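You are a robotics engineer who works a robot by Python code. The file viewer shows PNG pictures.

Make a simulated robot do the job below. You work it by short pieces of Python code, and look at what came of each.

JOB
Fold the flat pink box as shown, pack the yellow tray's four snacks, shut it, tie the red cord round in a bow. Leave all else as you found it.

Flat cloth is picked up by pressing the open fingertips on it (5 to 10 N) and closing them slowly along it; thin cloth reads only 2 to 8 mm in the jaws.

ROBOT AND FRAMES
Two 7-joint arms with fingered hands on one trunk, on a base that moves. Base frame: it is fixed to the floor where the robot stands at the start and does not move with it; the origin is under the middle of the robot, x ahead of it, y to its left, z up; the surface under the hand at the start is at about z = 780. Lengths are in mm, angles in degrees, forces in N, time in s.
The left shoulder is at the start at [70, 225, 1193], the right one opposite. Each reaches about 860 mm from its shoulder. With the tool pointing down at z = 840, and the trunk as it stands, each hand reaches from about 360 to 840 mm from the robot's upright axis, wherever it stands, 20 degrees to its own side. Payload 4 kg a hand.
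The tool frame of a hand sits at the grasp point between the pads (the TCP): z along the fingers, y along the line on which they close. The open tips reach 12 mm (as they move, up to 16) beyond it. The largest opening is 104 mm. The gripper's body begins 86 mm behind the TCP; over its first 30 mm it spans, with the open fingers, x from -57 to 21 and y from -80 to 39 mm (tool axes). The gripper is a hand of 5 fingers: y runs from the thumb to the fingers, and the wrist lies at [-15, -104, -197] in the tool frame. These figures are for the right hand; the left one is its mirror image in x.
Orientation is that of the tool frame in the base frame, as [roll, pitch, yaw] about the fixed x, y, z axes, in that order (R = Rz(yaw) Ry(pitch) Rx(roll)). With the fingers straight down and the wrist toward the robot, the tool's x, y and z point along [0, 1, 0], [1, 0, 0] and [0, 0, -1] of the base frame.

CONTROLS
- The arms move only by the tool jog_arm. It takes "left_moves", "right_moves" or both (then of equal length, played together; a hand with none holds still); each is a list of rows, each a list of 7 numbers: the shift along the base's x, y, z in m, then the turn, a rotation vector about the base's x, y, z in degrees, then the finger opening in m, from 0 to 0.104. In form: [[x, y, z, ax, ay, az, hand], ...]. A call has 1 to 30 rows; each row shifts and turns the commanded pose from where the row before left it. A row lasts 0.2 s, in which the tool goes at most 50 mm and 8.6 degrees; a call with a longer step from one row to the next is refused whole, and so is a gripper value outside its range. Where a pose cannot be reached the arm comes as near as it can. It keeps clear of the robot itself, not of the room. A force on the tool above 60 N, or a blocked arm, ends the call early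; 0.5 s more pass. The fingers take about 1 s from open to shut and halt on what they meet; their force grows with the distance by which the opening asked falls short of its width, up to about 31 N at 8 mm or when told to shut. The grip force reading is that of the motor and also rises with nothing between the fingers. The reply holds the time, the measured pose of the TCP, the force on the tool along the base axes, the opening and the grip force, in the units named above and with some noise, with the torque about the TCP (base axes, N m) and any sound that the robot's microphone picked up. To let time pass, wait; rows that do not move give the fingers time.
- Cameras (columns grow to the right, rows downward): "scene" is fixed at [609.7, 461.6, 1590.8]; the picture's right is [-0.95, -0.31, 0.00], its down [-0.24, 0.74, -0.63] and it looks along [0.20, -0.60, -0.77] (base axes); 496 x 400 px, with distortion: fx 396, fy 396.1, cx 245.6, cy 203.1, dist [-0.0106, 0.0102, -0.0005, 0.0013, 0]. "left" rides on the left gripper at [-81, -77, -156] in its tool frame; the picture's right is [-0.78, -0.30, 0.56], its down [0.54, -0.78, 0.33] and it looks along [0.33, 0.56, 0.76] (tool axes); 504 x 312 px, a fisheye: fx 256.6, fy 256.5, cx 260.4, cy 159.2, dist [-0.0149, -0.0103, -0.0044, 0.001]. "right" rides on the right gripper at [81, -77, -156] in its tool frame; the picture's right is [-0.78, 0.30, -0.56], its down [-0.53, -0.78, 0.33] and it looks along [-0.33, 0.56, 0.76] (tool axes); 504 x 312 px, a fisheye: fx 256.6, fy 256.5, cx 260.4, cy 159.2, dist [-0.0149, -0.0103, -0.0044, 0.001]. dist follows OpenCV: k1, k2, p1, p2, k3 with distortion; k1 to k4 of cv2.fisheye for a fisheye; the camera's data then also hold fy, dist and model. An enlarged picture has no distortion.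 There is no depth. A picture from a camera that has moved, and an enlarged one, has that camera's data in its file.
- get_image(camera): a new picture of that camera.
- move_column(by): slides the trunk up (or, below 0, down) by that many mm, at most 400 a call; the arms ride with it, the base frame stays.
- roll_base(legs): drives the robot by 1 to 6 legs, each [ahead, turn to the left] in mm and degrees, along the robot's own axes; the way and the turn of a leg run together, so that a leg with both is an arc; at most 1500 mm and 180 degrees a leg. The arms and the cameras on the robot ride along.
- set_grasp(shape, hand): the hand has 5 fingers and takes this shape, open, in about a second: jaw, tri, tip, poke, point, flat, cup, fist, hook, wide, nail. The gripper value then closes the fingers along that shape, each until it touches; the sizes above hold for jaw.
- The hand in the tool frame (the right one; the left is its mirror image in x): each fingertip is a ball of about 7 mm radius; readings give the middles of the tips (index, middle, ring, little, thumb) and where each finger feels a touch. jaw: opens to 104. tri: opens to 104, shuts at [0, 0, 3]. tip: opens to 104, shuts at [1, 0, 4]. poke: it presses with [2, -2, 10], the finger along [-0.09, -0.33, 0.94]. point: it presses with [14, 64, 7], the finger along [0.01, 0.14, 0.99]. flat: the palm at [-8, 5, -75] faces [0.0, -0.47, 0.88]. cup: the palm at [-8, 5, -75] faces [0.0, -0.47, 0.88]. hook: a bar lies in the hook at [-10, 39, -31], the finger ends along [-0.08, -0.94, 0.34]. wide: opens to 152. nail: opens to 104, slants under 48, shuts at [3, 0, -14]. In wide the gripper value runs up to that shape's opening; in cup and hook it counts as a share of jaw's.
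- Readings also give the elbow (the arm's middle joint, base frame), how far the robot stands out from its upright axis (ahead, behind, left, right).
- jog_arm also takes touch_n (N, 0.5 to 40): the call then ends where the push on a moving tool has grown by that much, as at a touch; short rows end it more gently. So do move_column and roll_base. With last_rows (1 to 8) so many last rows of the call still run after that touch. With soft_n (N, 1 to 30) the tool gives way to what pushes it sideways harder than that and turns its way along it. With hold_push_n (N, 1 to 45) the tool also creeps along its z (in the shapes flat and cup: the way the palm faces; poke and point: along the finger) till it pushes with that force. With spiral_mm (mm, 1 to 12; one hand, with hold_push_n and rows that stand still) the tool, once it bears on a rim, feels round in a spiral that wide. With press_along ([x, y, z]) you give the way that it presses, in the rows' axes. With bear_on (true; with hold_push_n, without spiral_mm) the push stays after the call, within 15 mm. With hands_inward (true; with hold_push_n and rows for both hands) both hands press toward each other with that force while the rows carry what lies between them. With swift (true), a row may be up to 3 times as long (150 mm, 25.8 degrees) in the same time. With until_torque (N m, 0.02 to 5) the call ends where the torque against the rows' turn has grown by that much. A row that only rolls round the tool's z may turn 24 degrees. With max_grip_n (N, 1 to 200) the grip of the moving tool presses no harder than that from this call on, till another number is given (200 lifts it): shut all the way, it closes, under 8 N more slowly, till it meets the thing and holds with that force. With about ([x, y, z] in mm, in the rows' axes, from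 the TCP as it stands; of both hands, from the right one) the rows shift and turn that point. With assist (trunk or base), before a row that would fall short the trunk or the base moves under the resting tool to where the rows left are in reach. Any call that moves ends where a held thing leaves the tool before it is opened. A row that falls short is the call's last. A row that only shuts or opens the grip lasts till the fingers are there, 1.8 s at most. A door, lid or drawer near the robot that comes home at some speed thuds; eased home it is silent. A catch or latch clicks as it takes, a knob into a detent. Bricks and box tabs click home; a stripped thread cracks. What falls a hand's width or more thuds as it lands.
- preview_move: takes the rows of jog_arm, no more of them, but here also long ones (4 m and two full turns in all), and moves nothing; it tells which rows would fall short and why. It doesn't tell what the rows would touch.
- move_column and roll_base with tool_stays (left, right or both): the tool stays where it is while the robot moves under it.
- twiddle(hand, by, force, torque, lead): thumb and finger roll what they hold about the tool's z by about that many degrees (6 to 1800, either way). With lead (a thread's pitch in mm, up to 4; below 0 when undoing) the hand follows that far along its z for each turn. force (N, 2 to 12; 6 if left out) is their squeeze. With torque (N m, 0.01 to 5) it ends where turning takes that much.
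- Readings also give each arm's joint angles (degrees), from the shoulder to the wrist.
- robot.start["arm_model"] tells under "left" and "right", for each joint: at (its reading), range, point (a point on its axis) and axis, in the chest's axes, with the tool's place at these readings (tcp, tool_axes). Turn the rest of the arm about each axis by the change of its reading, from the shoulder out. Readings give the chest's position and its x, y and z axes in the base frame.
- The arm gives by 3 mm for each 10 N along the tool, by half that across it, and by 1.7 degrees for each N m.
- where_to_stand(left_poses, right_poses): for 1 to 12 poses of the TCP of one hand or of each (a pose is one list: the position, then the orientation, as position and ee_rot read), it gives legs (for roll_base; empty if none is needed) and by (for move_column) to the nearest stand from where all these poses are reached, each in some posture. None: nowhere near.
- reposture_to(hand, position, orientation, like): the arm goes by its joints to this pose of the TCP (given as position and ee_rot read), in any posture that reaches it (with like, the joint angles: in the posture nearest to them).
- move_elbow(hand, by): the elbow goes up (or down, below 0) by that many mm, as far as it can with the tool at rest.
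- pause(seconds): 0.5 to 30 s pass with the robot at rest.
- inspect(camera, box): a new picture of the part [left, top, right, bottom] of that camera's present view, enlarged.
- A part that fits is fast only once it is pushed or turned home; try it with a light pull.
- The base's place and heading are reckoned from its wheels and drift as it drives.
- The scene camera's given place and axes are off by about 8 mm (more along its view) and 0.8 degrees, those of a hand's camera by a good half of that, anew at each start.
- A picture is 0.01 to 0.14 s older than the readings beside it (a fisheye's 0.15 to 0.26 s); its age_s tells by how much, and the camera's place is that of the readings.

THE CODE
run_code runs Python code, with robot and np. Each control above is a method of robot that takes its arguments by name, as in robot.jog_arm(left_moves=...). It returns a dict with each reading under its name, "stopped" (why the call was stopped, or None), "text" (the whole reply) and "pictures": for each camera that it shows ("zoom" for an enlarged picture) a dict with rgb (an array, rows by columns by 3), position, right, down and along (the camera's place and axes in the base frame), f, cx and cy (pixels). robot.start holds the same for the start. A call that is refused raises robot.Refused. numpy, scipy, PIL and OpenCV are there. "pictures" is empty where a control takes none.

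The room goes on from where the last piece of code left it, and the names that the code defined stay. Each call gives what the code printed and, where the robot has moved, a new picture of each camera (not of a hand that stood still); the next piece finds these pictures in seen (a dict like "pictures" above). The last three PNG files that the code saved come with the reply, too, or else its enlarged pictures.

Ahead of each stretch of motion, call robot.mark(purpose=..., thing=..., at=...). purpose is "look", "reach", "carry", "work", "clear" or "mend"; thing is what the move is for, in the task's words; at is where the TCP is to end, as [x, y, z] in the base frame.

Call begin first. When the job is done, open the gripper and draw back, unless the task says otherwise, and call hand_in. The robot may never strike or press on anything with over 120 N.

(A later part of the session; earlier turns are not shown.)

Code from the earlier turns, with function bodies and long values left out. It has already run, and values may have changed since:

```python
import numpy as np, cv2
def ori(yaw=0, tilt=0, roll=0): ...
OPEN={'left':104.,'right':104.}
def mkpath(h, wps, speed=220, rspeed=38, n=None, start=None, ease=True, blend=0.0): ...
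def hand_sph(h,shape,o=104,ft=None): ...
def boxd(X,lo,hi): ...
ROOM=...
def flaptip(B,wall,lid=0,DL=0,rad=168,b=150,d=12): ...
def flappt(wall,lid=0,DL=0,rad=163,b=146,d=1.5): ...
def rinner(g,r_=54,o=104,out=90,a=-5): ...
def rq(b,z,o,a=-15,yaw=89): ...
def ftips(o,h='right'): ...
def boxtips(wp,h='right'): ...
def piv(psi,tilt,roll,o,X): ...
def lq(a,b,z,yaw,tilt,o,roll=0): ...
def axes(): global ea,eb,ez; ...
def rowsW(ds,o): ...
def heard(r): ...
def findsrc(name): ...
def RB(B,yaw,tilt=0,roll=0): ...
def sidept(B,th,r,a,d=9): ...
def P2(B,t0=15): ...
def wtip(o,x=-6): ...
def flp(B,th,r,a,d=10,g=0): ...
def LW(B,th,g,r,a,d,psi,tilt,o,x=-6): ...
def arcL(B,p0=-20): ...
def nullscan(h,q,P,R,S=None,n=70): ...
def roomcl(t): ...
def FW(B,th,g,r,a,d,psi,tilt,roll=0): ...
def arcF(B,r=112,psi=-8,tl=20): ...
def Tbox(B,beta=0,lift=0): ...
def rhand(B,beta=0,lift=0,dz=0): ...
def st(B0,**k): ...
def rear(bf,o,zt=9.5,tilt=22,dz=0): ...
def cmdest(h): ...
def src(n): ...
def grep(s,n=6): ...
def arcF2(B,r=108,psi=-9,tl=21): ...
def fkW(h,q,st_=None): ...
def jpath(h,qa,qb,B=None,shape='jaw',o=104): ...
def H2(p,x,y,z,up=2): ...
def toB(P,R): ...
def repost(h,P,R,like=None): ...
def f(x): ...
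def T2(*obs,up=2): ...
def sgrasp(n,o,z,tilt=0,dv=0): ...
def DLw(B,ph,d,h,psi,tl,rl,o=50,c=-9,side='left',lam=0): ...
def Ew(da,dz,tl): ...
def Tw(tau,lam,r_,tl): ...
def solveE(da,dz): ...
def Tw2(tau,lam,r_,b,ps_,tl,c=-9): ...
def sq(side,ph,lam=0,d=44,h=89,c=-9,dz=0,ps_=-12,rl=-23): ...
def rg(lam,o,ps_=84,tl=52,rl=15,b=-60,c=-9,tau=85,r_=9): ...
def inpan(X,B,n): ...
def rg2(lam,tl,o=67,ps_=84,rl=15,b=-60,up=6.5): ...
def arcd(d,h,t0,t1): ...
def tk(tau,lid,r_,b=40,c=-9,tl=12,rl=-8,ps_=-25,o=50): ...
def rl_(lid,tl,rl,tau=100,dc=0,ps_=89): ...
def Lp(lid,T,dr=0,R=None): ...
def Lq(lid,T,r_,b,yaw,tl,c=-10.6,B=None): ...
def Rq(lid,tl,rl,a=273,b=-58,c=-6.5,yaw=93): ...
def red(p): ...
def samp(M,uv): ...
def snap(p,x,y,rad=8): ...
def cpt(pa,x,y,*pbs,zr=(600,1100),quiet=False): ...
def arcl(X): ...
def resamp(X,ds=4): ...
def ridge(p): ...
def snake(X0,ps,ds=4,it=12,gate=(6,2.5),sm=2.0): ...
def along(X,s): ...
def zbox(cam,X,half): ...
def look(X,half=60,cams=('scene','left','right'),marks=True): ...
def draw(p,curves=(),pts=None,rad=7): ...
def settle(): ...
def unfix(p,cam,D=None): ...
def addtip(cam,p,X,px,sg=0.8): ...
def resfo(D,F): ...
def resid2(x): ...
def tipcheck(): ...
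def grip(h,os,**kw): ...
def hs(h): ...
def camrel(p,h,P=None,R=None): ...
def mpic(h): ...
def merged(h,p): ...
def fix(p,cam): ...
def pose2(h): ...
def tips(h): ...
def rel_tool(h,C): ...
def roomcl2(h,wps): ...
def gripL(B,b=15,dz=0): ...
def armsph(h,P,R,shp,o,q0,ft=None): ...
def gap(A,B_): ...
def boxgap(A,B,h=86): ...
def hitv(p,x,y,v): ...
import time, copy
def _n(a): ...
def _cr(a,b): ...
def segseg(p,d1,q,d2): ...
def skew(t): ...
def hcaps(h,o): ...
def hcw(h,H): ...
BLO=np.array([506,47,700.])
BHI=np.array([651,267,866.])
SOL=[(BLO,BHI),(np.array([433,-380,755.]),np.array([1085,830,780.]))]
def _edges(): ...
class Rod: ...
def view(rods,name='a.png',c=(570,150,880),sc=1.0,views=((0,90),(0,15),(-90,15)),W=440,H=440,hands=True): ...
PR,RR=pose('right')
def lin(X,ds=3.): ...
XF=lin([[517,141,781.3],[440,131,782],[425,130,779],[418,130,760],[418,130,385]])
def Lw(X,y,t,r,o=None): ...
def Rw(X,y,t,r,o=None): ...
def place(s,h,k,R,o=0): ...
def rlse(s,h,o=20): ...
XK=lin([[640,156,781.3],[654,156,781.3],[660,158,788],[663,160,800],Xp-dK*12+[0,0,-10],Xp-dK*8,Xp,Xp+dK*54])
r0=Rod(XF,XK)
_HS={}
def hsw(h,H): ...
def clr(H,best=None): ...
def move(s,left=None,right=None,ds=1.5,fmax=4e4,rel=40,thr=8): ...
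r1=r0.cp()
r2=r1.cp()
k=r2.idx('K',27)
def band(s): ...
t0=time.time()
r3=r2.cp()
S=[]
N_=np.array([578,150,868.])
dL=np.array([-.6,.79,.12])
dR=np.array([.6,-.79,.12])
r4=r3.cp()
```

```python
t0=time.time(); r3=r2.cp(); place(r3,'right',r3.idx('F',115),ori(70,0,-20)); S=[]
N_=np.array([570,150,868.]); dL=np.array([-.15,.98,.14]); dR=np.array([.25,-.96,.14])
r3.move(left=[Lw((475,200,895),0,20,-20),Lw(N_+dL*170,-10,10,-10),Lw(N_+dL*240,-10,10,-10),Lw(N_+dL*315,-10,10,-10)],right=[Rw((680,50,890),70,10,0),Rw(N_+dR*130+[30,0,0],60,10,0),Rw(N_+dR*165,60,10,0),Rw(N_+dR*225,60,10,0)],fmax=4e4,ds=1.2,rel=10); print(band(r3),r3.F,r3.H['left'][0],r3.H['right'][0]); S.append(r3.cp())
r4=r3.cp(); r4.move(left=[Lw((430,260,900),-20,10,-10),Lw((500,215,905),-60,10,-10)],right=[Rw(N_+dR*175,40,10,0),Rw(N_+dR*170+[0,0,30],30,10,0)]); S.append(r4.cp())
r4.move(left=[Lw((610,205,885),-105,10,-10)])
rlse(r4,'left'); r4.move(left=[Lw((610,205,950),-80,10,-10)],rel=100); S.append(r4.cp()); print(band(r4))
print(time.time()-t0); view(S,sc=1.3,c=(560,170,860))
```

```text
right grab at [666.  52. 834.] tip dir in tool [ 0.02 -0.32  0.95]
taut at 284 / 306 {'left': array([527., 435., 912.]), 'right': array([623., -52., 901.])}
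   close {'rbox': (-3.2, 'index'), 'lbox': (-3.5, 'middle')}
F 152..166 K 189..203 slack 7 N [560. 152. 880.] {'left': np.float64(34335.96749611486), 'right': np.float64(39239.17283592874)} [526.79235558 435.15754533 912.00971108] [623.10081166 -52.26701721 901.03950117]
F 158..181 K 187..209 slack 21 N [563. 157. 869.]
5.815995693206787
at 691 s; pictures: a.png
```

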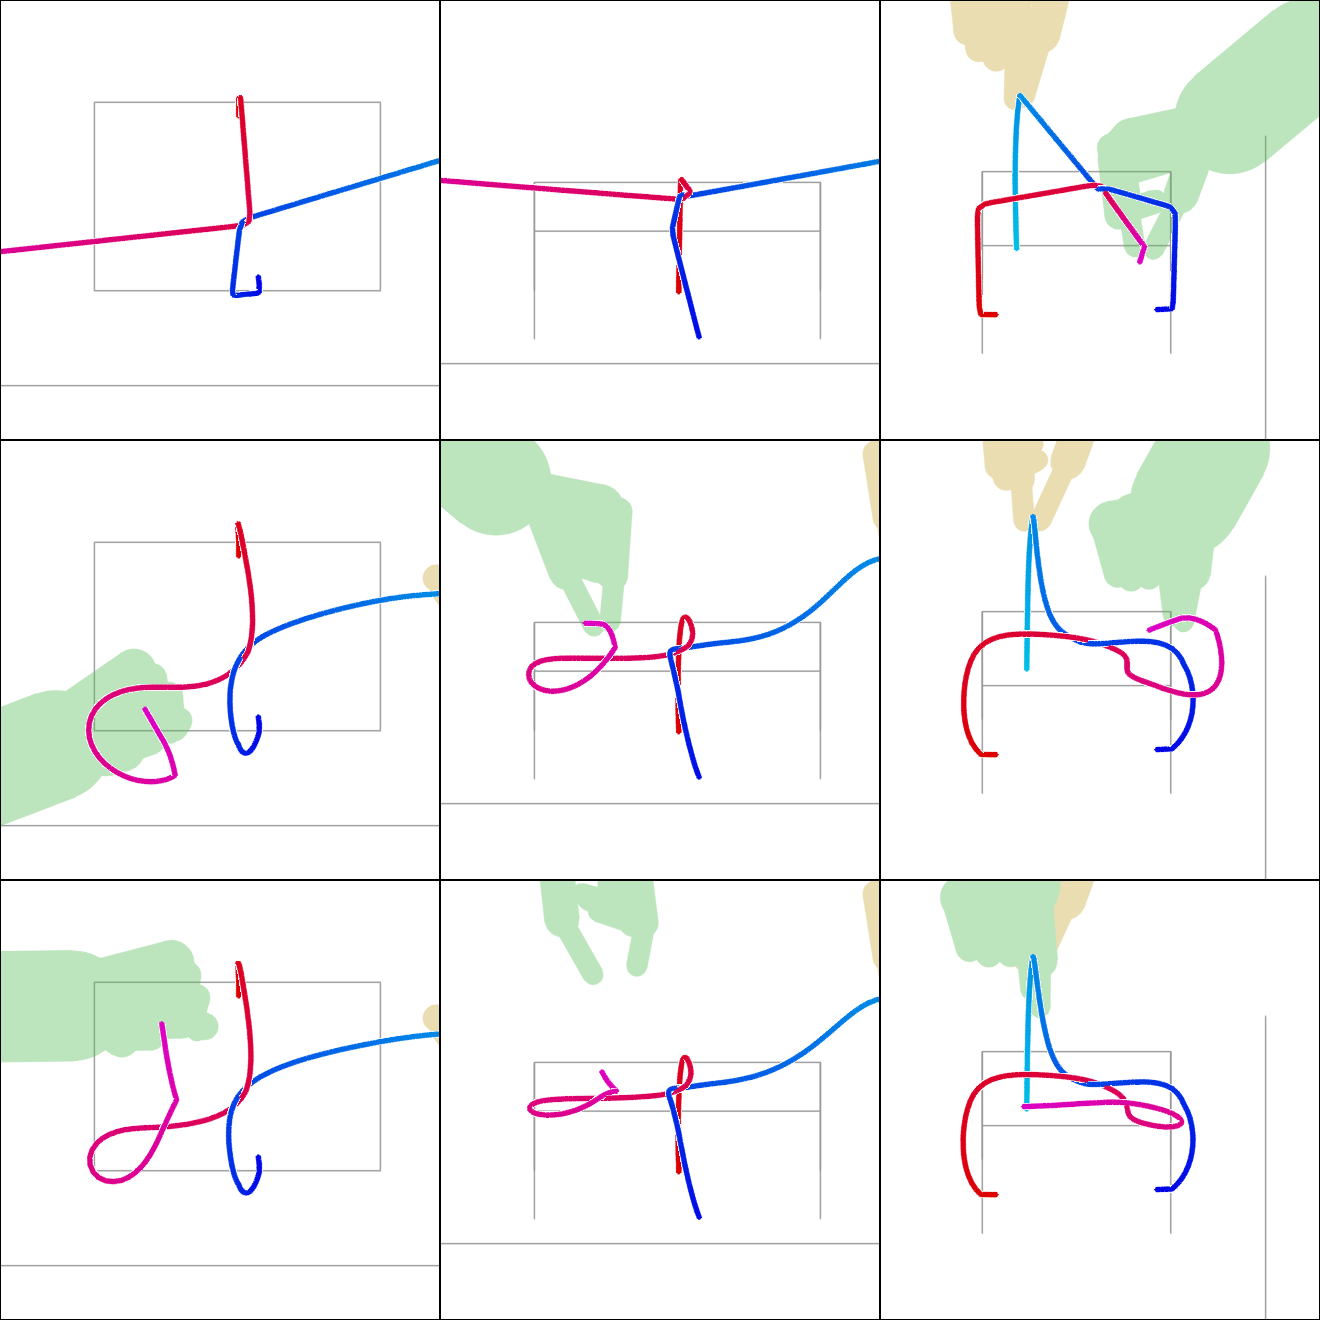

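```python
t0=time.time(); S=[]; N_=np.array([560,152,868.])
def polar(r,az,z): return np.array([N_[0]+r*np.cos(np.radians(az)),N_[1]+r*np.sin(np.radians(az)),z])
r4=r3.cp(); r4.move(left=[Lw(polar(278,115,905),0,10,-10),Lw(polar(272,135,900),10,10,-10),Lw(polar(262,150,900),10,10,-10)],right=[Rw(polar(210,-65,900),60,10,0),Rw(polar(210,-55,900),60,10,0)],fmax=6e4,rel=5);print(band(r4))
r4.move(left=[Lw((440,230,895),-30,10,-10),Lw((520,222,895),-75,10,-10),Lw((600,205,885),-110,10,-10)],right=[Rw(polar(195,-60,915),40,10,0)])
rlse(r4,'left'); r4.move(left=[Lw((610,205,950),-80,10,-10)],rel=100); S.append(r4.cp()); print(band(r4))
r5=r4.cp(); r5.move(right=[Rw(polar(180,-55,960),30,10,0)]); 
k=r5.idx('F',150); print(r5.x[k-3:k+4].round(0)); place(r5,'left',k,ori(-20,10,-15)); print(clr(r5.H)); rlse(r5,'right',14); r5.move(right=[Rw((620,-60,1000),30,10,20)]); S.append(r5.cp())
r5.move(left=[Lw((640,170,1010),-20,10,-20),Lw((570,260,990),-20,10,-30),Lw((490,285,900),-20,20,-40),Lw((478,250,840),-20,20,-40)]); S.append(r5.cp()); print(band(r5))
print(time.time()-t0); view(S,sc=1.3,c=(560,170,880))
```

```text
F 121..154 K 201..235 slack 9 N [539. 151. 870.]
F 106..150 K 208..251 slack 10 N [528. 157. 874.]
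[[661.  10. 965.]
 [659.  15. 964.]
 [657.  21. 963.]
 [655.  25. 960.]
 [652.  30. 956.]
 [650.  34. 952.]
 [647.  37. 948.]]
left grab at [654.  28. 958.] tip dir in tool [-0.66  0.68 -0.32]
{'rbox': (95.8, 'index'), 'lbox': (85.2, 'thumb'), 'hh': (-28.1, 'cam/cam')}
   close {'hh': (-28.1, 'cam/cam')}
   close {'hh': (-28.5, 'cam/cam')}
   close {'lbox': (-0.1, 'middle')}
F 111..167 K 199..252 slack 17 N [534. 166. 868.]
8.237396955490112
at 691 s; pictures: a.png
```

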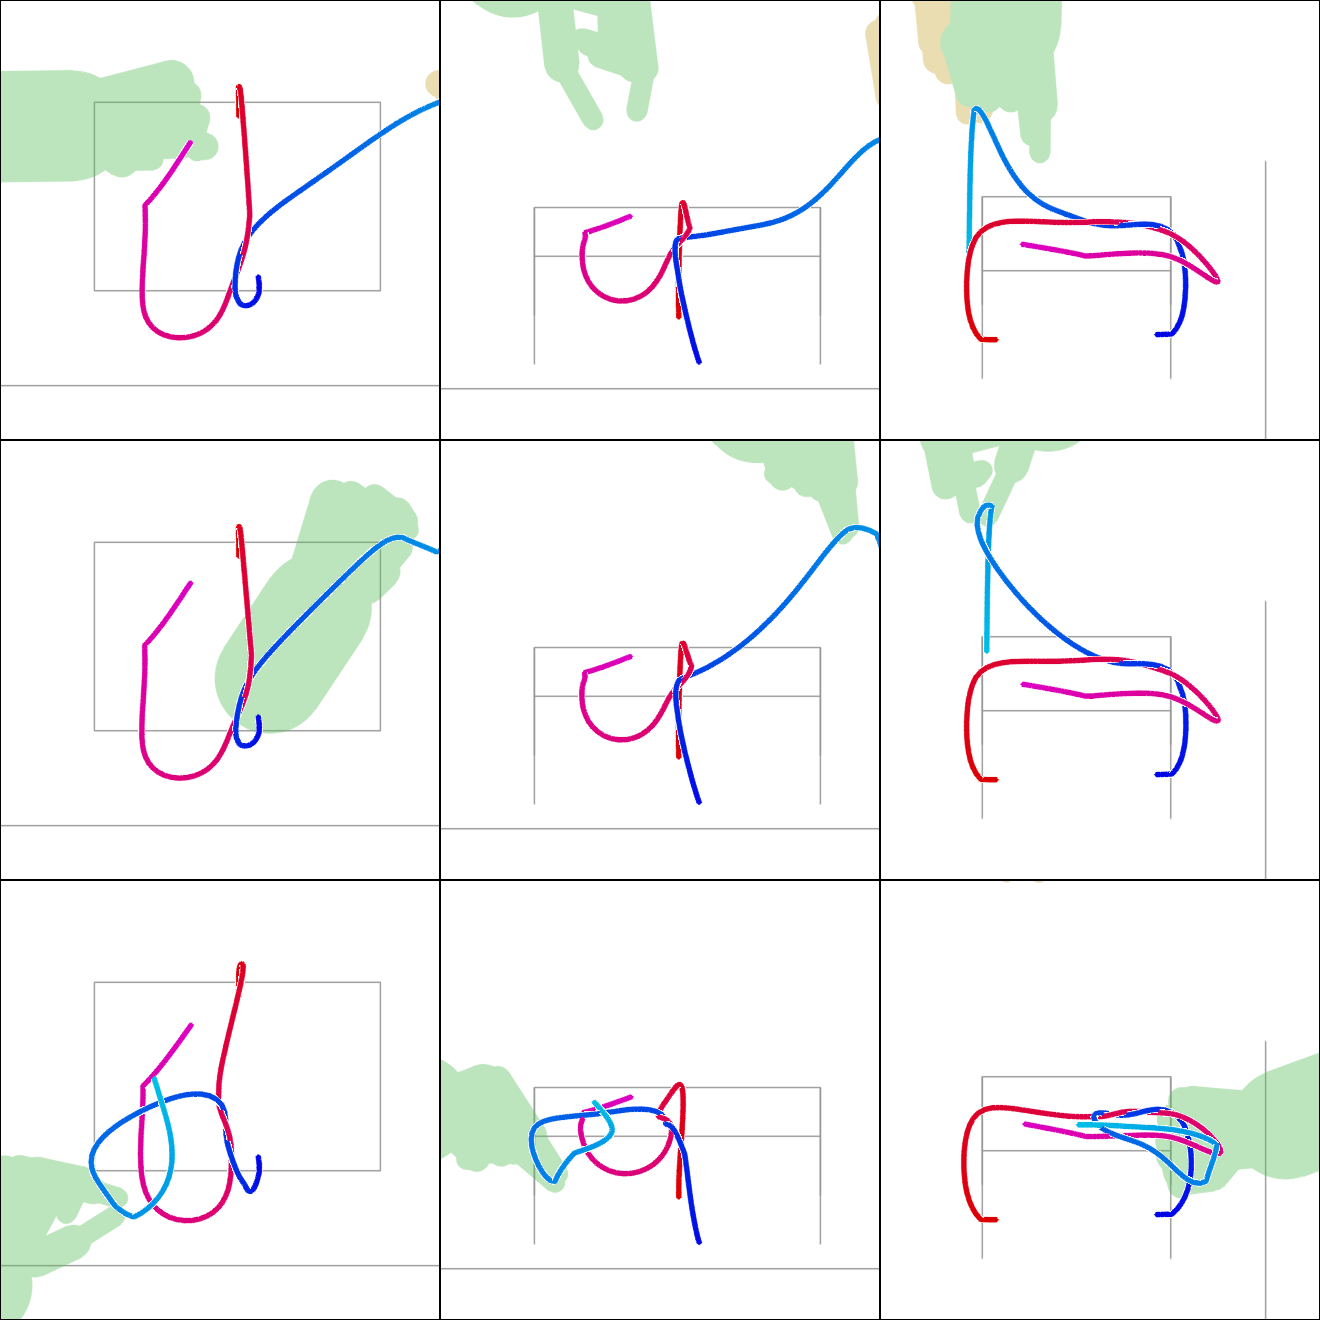

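```python
t0=time.time(); S=[]; N_=np.array([560,152,868.])
r5=r4.cp(); r5.move(left=[Lw((660,260,1000),-80,10,-10)],right=[Rw((640,110,1030),40,10,0)],rel=0)
r5.move(right=[Rw((560,230,1020),40,10,10),Rw((480,275,960),30,15,15),Rw((460,275,830),20,15,15)]); S.append(r5.cp())
r5.move(right=[Rw((440,220,803),20,15,15),Rw((445,150,803),20,15,15)]); S.append(r5.cp())
r5.move(right=[Rw((455,115,805),20,15,15)]); S.append(r5.cp()); print(band(r5))
print(time.time()-t0); view(S,sc=1.5,c=(540,180,850),views=((0,90),(0,15),(-90,5)))
```

```text
close {'rbox': (6.3, 'ring')}
   close {'rbox': (7.6, 'ring')}
F 110..162 K 202..253 slack 17 N [531. 167. 868.]
7.547526121139526
at 691 s; pictures: a.png
```

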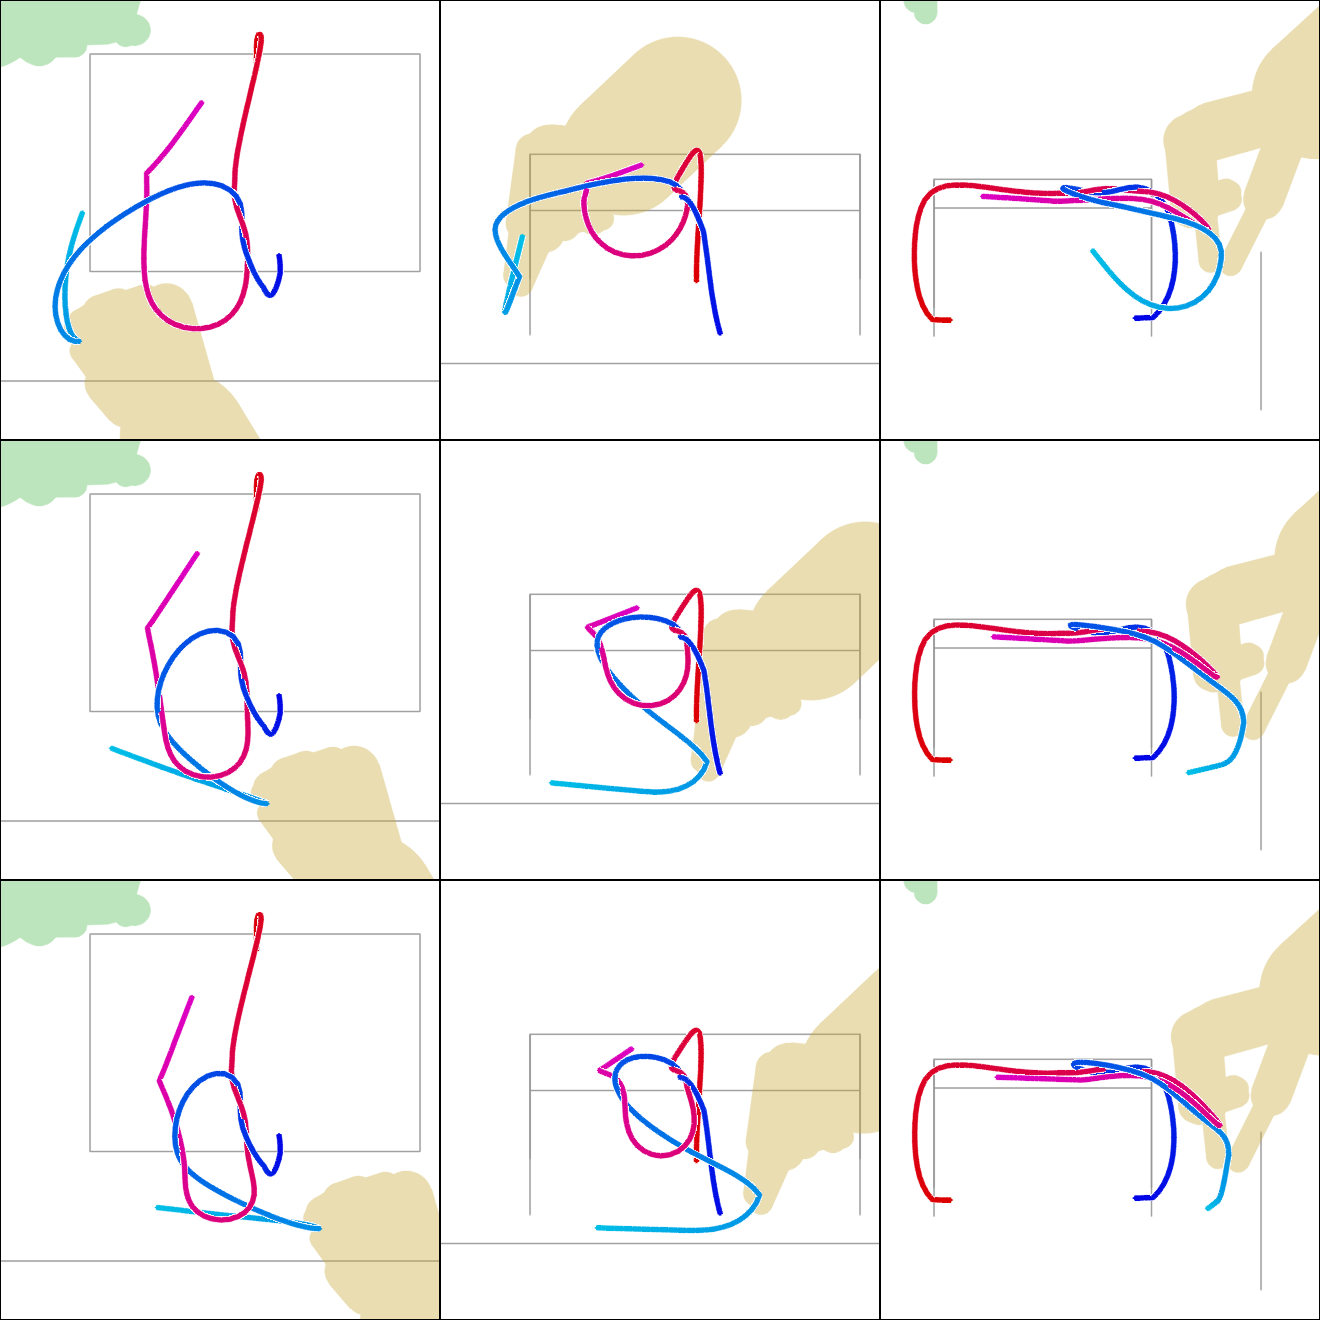

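```python
t0=time.time(); S=[]
r6=r5.cp(); r6.move(right=[Rw((465,105,850),20,15,25)]); S.append(r6.cp())
k=min(range(r6.nF-30),key=lambda k:abs(r6.x[k,1]-183)+(1e3 if k<22 else 0)); print(k*6,r6.x[k-2:k+3].round(0))
place(r6,'left',k,ori(-30,15,-15)); print(clr(r6.H)); rlse(r6,'right',14); r6.move(right=[Rw((450,60,900),20,15,25),Rw((600,0,980),70,15,0)],left=[Lw((500,190,900),-30,15,-15),Lw((510,190,940),-30,15,-15)]); S.append(r6.cp()); print(band(r6))
r6.move(left=[Lw((520,190,985),-50,15,-15)]); S.append(r6.cp()); print(band(r6))
print(time.time()-t0); view(S,sc=1.5,c=(540,180,880),views=((0,90),(0,15),(-90,5)))
```

```text
close {'rbox': (3.1, 'ring')}
204 [[473. 171. 853.]
 [475. 177. 853.]
 [478. 182. 853.]
 [481. 187. 854.]
 [484. 192. 856.]]
left grab at [479. 185. 854.] tip dir in tool [-0.91 -0.08  0.4 ]
{'rbox': (4.7, 'ring'), 'rtable': (61.2, 'thumb'), 'rtray': (94.4, 'little'), 'lbox': (8.9, 'index'), 'ltable': (65.0, 'thumb'), 'hh': (56.8, 'index/index')}
   close {'rbox': (4.7, 'ring')}
   close {'rbox': (5.7, 'ring'), 'lbox': (5.3, 'index')}
F 110..161 K 203..253 slack 17 N [531. 164. 869.]
F 110..154 K 210..253 slack 17 N [527. 162. 875.]
3.200075149536133
at 691 s; pictures: a.png
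```

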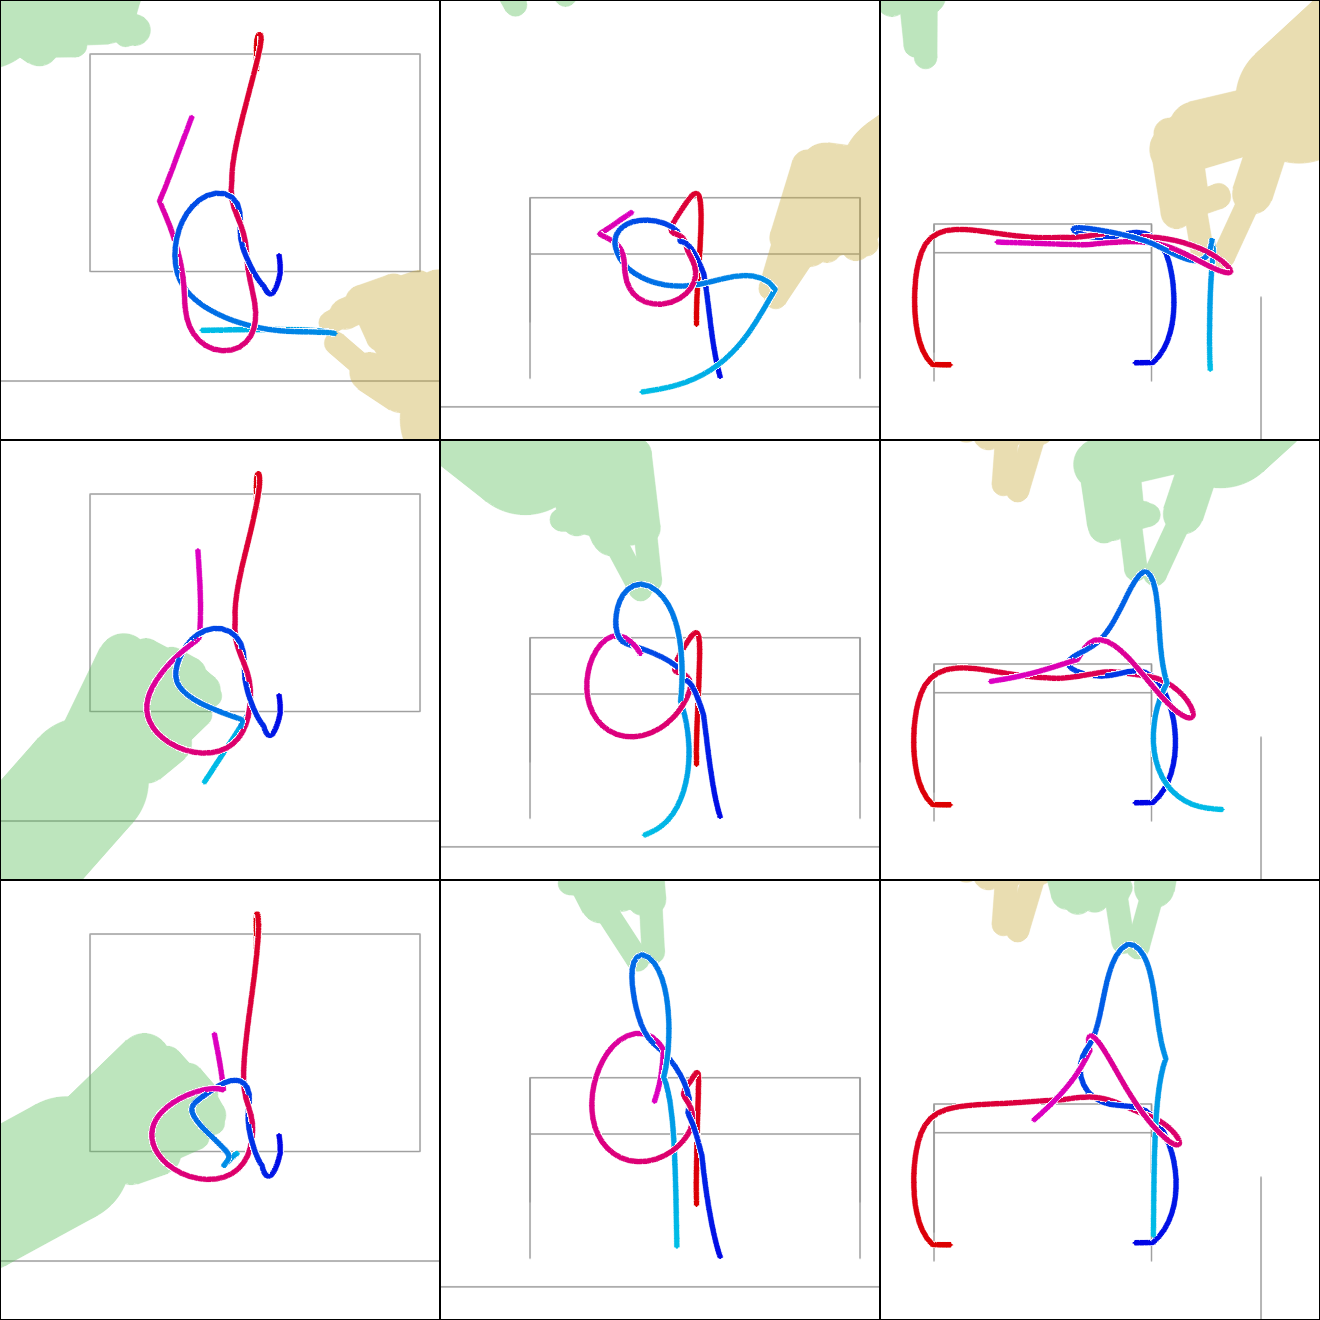

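```python
t0=time.time(); S=[]
r7=r6.cp(); k=r7.idx('K',50); print(r7.x[k-2:k+10].round(0))
place(r7,'right',k,ori(60,20,10)); print(clr(r7.H))
r7.move(right=[Rw((620,150,920),60,20,10),Rw((680,90,935),60,20,10)],left=[Lw((500,215,965),-60,15,-15)]); S.append(r7.cp()); print(band(r7))
r7.move(right=[Rw((700,60,935),60,20,10)],left=[Lw((495,225,955),-60,15,-15)]); S.append(r7.cp()); print(band(r7))
r7.move(right=[Rw((660,120,935),90,20,10)]); S.append(r7.cp()); print(band(r7))
print(time.time()-t0); view(S,sc=1.7,c=(560,160,890),views=((0,90),(0,15),(-90,5)))
```

```text
[[548. 181. 918.]
 [547. 178. 913.]
 [550. 178. 908.]
 [553. 179. 903.]
 [556. 179. 898.]
 [559. 180. 893.]
 [563. 180. 888.]
 [567. 181. 884.]
 [571. 182. 879.]
 [576. 182. 875.]
 [580. 183. 871.]
 [584. 184. 867.]]
right grab at [551. 178. 905.] tip dir in tool [-0.54  0.01  0.84]
{'rbox': (29.9, 'thumb'), 'hh': (9.2, 'middle/index')}
taut at 16 / 109 {'left': array([518., 195., 985.]), 'right': array([575., 168., 914.])}
F 106..160 K 204..259 slack 17 N [537. 161. 882.]
taut at 1 / 113 {'left': array([517., 195., 985.]), 'right': array([577., 166., 914.])}
F 107..161 K 204..259 slack 18 N [537. 160. 882.]
taut at 1 / 67 {'right': array([580., 165., 915.])}
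F 107..162 K 203..260 slack 18 N [539. 160. 883.]
0.7834289073944092
at 691 s; pictures: a.png
```

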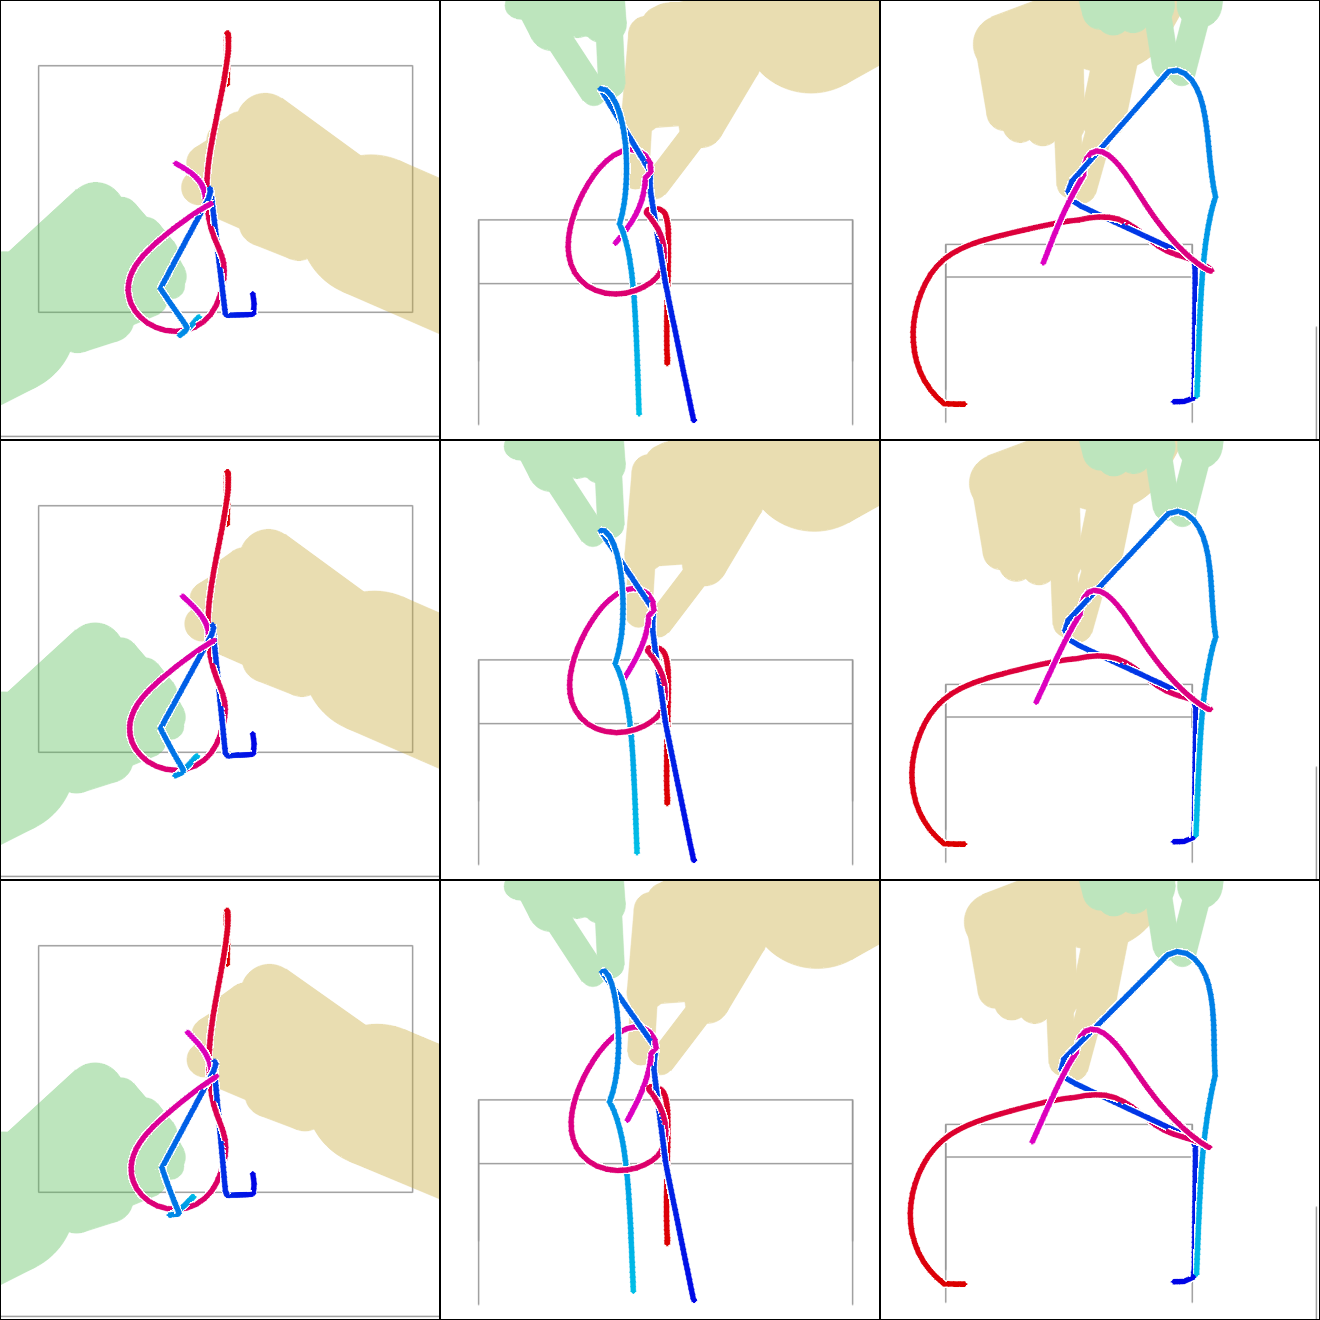

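```python
def stage1(mu=.6,ky=.13,Lg=40.):
    s=Rod(XF,XK,mu=mu,mus=mu,ky=ky,Lg=Lg); s.H={'right':(PR,RR,0)}; s.grab('right',s.idx('K',54)); s.relax(100)
    place(s,'left',s.idx('F',70),ori(-25,20,-50))
    s.move(left=[Lw((370,150,700),-30,20,-45),Lw((400,165,880),-35,15,-30),Lw((470,190,1080),-40,20,-20),Lw((580,190,1060),-55,25,-10),Lw((630,150,980),-70,25,-10),Lw((635,70,940),-85,25,-10),Lw((635,25,885),-95,25,-10)],rel=10)
    rlse(s,'left'); s.move(left=[Lw((610,60,960),-80,20,-10),Lw((520,300,960),-30,10,-30)]); return s
t0=time.time(); S=[]; a1=stage1(); S.append(a1.cp())
a2=a1.cp(); a2.move(right=[Rw((620,150,1080),40,30,15),Rw((520,100,950),20,20,35),Rw((470,85,835),15,22,42)])
a2.move(right=[Rw((474,145,828),15,22,42)]); S.append(a2.cp())
print(time.time()-t0,a2.x[:22:2].round(0)); view(S,sc=1.3,c=(570,140,860))
```

```text
left grab at [420. 129. 452.] tip dir in tool [ 0.77 -0.22  0.6 ]
   close {'ltable': (0.7, 'palm')}
   close {'lbox': (6.3, 'thumb')}
   close {'lbox': (7.3, 'thumb')}
   close {'rbox': (-4.3, 'middle')}
   close {'rbox': (-4.5, 'middle')}
10.347174406051636 [[659.   9. 781.]
 [652.  12. 791.]
 [646.  16. 801.]
 [640.  19. 811.]
 [634.  22. 821.]
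 [629.  25. 831.]
 [624.  29. 842.]
 [619.  33. 851.]
 [613.  39. 860.]
 [606.  46. 867.]
 [599.  55. 870.]]
at 691 s; pictures: a.png
```

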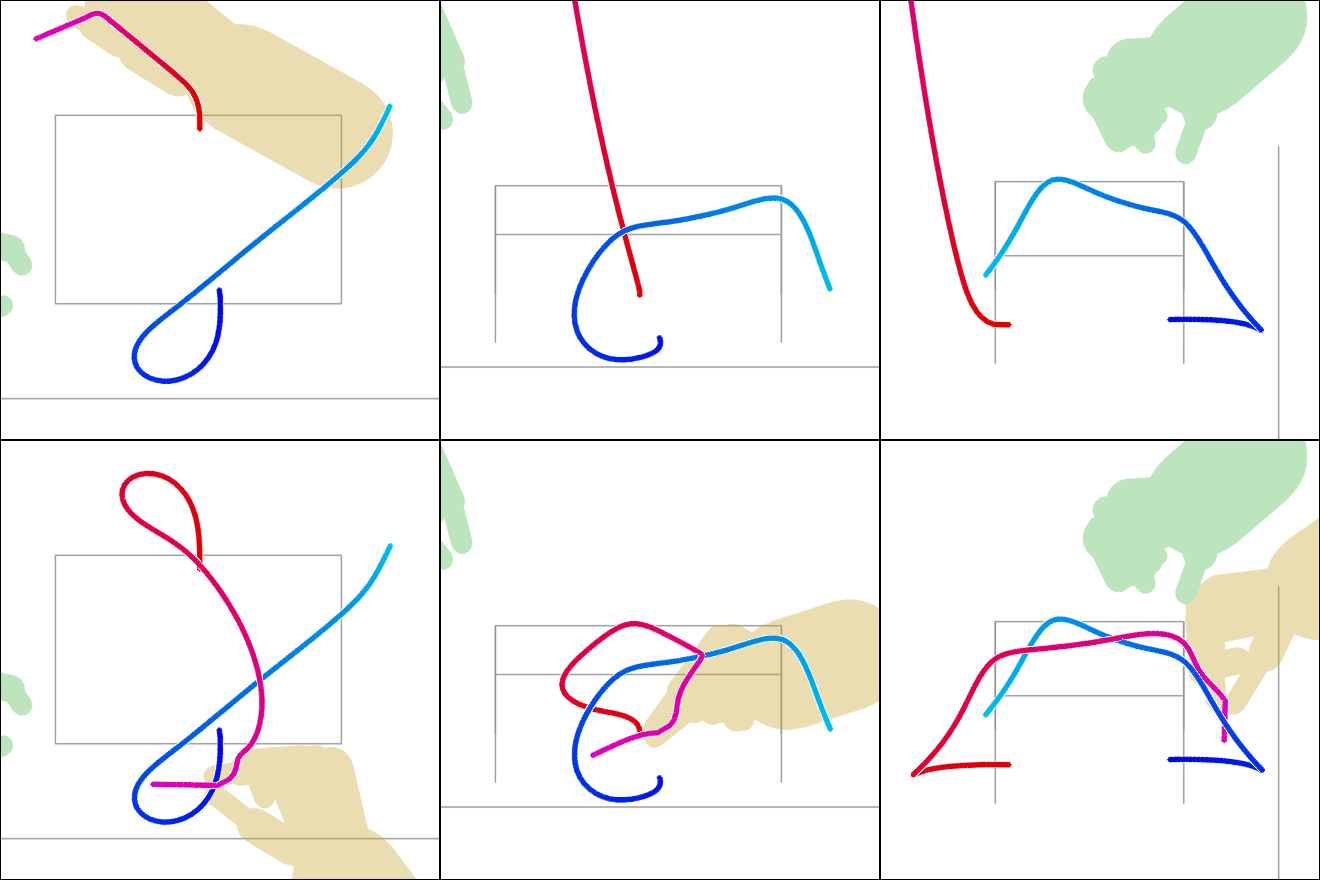

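```python
def stage1(mu=.6,ky=.13,Lg=40.,d=70):
    s=Rod(XF,XK,mu=mu,mus=mu,ky=ky,Lg=Lg); s.H={'right':(PR,RR,0)}; s.grab('right',s.idx('K',54)); s.relax(60)
    s.move(right=[Rw((780,170,1130),60,45,5)],rel=0)
    place(s,'left',s.idx('F',d),ori(-25,20,-50))
    s.move(left=[Lw((365,150,700),-30,20,-45),Lw((400,150,880),-35,15,-30),Lw((480,145,1080),-40,20,-20),Lw((610,140,1040),-45,25,-10),Lw((690,130,930),-55,25,-10),Lw((690,100,895),-75,25,-10),Lw((655,40,895),-95,25,-10),Lw((620,20,885),-110,25,-10)],rel=10)
    rlse(s,'left'); s.move(left=[Lw((610,60,960),-80,20,-10),Lw((520,300,960),-30,10,-30)]); return s
t0=time.time(); S=[stage1(.6,.13),stage1(1.0,.2,36),stage1(.35,.2,44)]
print(time.time()-t0,[s.x[0].round(0) for s in S]); view(S,sc=1.3,c=(570,140,860))
```

```text
left grab at [420. 129. 452.] tip dir in tool [ 0.77 -0.22  0.6 ]
   close {'ltable': (4.4, 'palm')}
left grab at [422. 129. 452.] tip dir in tool [ 0.77 -0.22  0.6 ]
   close {'ltable': (4.4, 'palm')}
left grab at [419. 129. 453.] tip dir in tool [ 0.77 -0.22  0.6 ]
   close {'ltable': (4.3, 'palm')}
25.2592670917511 [array([642.,  -5., 781.]), array([636.,  -3., 781.]), array([638.,   1., 781.])]
at 691 s; pictures: a.png
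```

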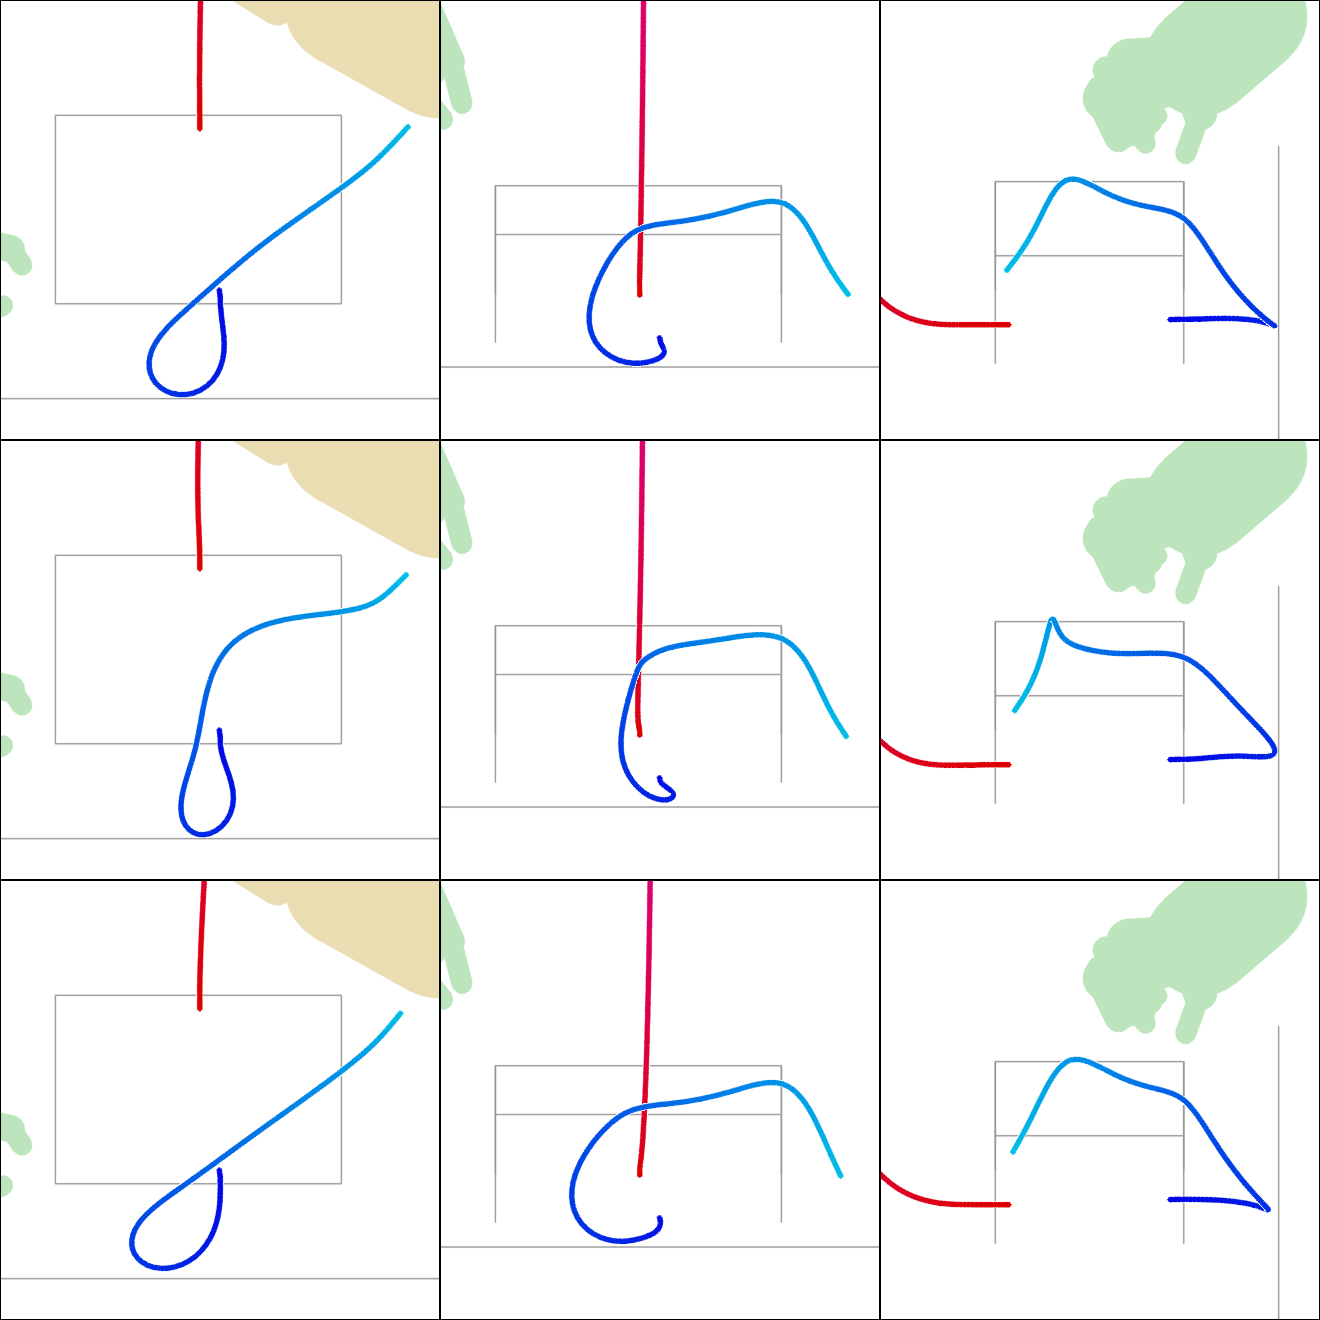

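```python
def stage1(mu=.6,ky=.13,Lg=40.,d=90):
    s=Rod(XF,XK,mu=mu,mus=mu,ky=ky,Lg=Lg); s.H={'right':(PR,RR,0)}; s.grab('right',s.idx('K',54)); s.relax(60)
    place(s,'left',s.idx('F',d),ori(-25,20,-50))
    s.move(left=[Lw((360,150,700),-30,20,-45),Lw((400,140,880),-35,15,-30),Lw((480,120,1060),-45,20,-20),Lw((590,75,1030),-60,25,-10),Lw((665,25,950),-75,25,-10),Lw((672,15,885),-85,25,-10)],rel=10,ds=2)
    rlse(s,'left'); s.move(left=[Lw((640,50,960),-80,20,-10),Lw((520,300,960),-30,10,-30)],ds=5); return s
t0=time.time(); A1=[stage1(.6,.13),stage1(1.0,.2,36),stage1(.35,.2,44)]
print(time.time()-t0,[(s.x[0].round(0),s.x[13].round(0)) for s in A1]); view(A1,sc=1.3,c=(570,120,860))
```

```text
left grab at [420. 129. 470.] tip dir in tool [ 0.77 -0.22  0.6 ]
left grab at [421. 129. 470.] tip dir in tool [ 0.77 -0.22  0.6 ]
left grab at [418. 129. 471.] tip dir in tool [ 0.77 -0.22  0.6 ]
16.915274143218994 [(array([732.,  -0., 781.]), array([654.,  -4., 781.])), (array([717.,  -5., 781.]), array([641.,  -8., 781.])), (array([746.,  68., 781.]), array([716.,  -4., 781.]))]
at 691 s; pictures: a.png
```

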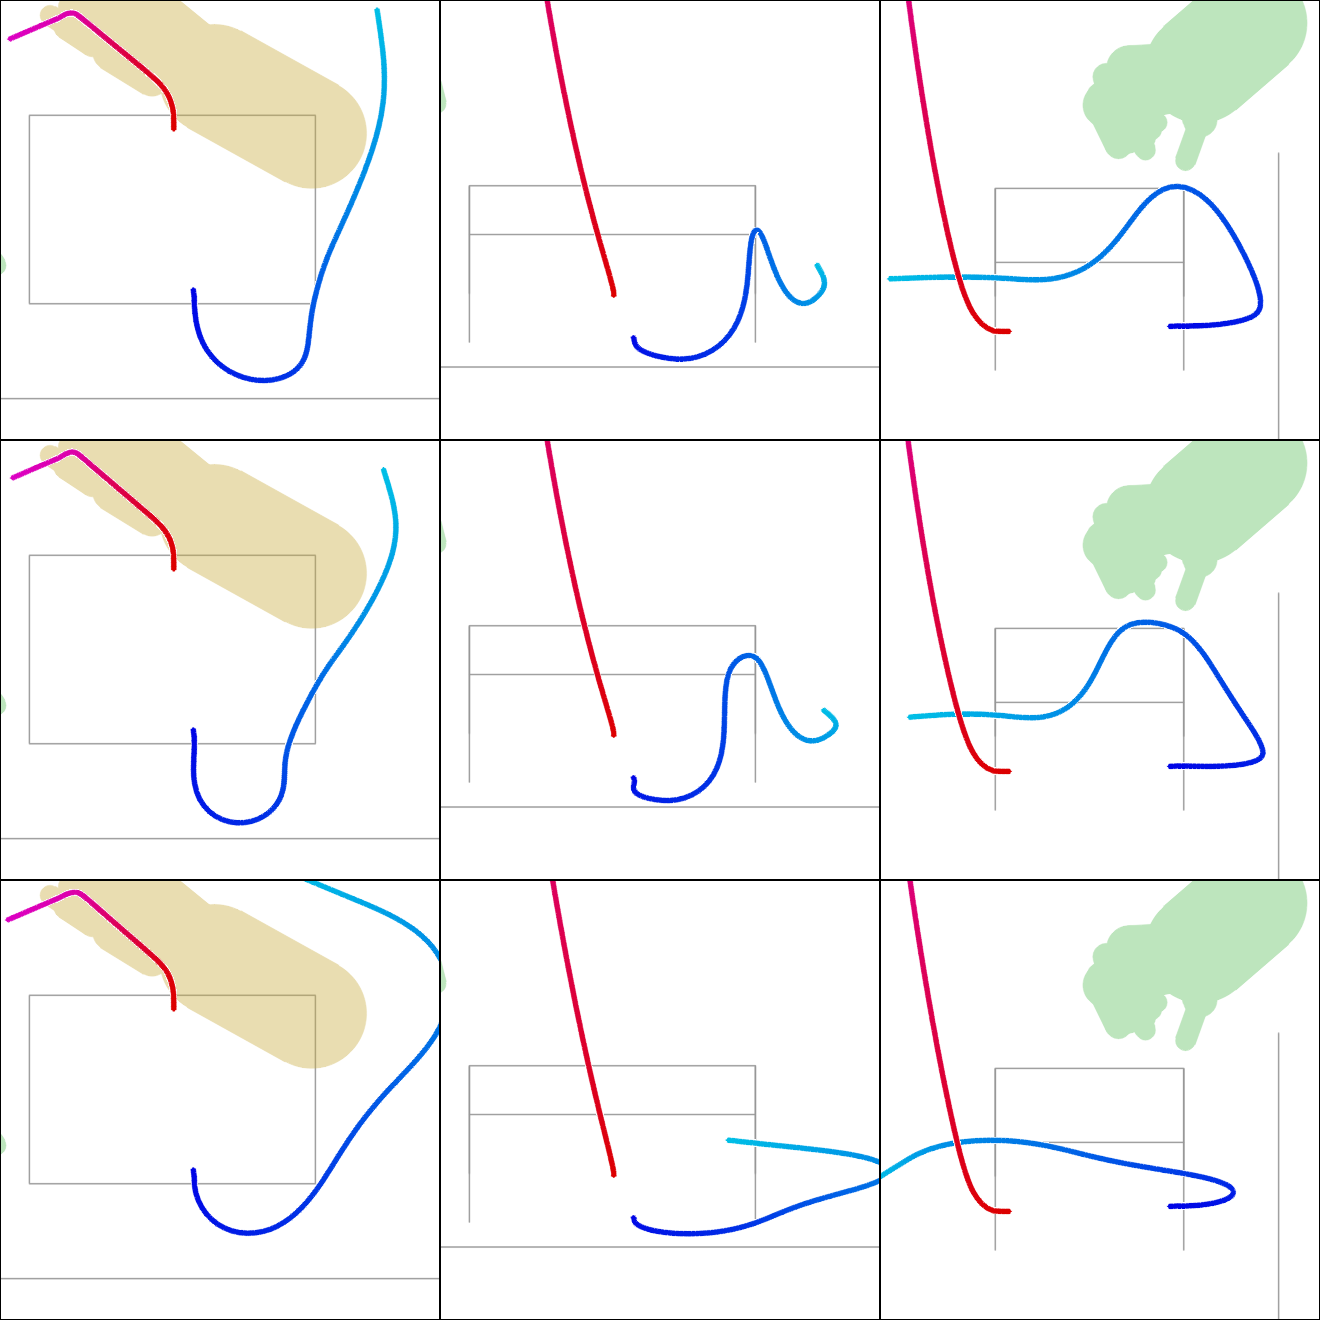

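```python
def stage1(mu=.6,ky=.13,Lg=40.,d=85):
    s=Rod(XF,XK,mu=mu,mus=mu,ky=ky,Lg=Lg); s.H={'right':(PR,RR,0)}; s.grab('right',s.idx('K',54)); s.relax(60)
    place(s,'left',s.idx('F',d),ori(-25,20,-50))
    s.move(left=[Lw((360,150,700),-30,20,-45),Lw((400,135,880),-35,15,-30),Lw((480,115,1060),-40,20,-20),Lw((600,110,1030),-45,25,-10),Lw((685,110,950),-50,25,-10),Lw((700,110,870),-50,25,-10)],rel=10,ds=2)
    rlse(s,'left'); s.move(left=[Lw((680,120,950),-50,20,-10),Lw((520,300,960),-30,10,-30)],ds=5); return s
t0=time.time(); A1=[stage1(.6,.13),stage1(1.0,.2,36),stage1(.35,.2,44)]
print(time.time()-t0,[(s.x[0].round(0),s.x[13].round(0)) for s in A1]); view(A1,sc=1.2,c=(590,120,860))
```

```text
left grab at [420. 129. 470.] tip dir in tool [ 0.77 -0.22  0.6 ]
left grab at [421. 129. 470.] tip dir in tool [ 0.77 -0.22  0.6 ]
left grab at [418. 129. 471.] tip dir in tool [ 0.77 -0.22  0.6 ]
14.159490823745728 [(array([733., 123., 781.]), array([683.,  80., 812.])), (array([728., 117., 781.]), array([677.,  79., 812.])), (array([750., 131., 781.]), array([692., 104., 824.]))]
at 691 s; pictures: a.png
```

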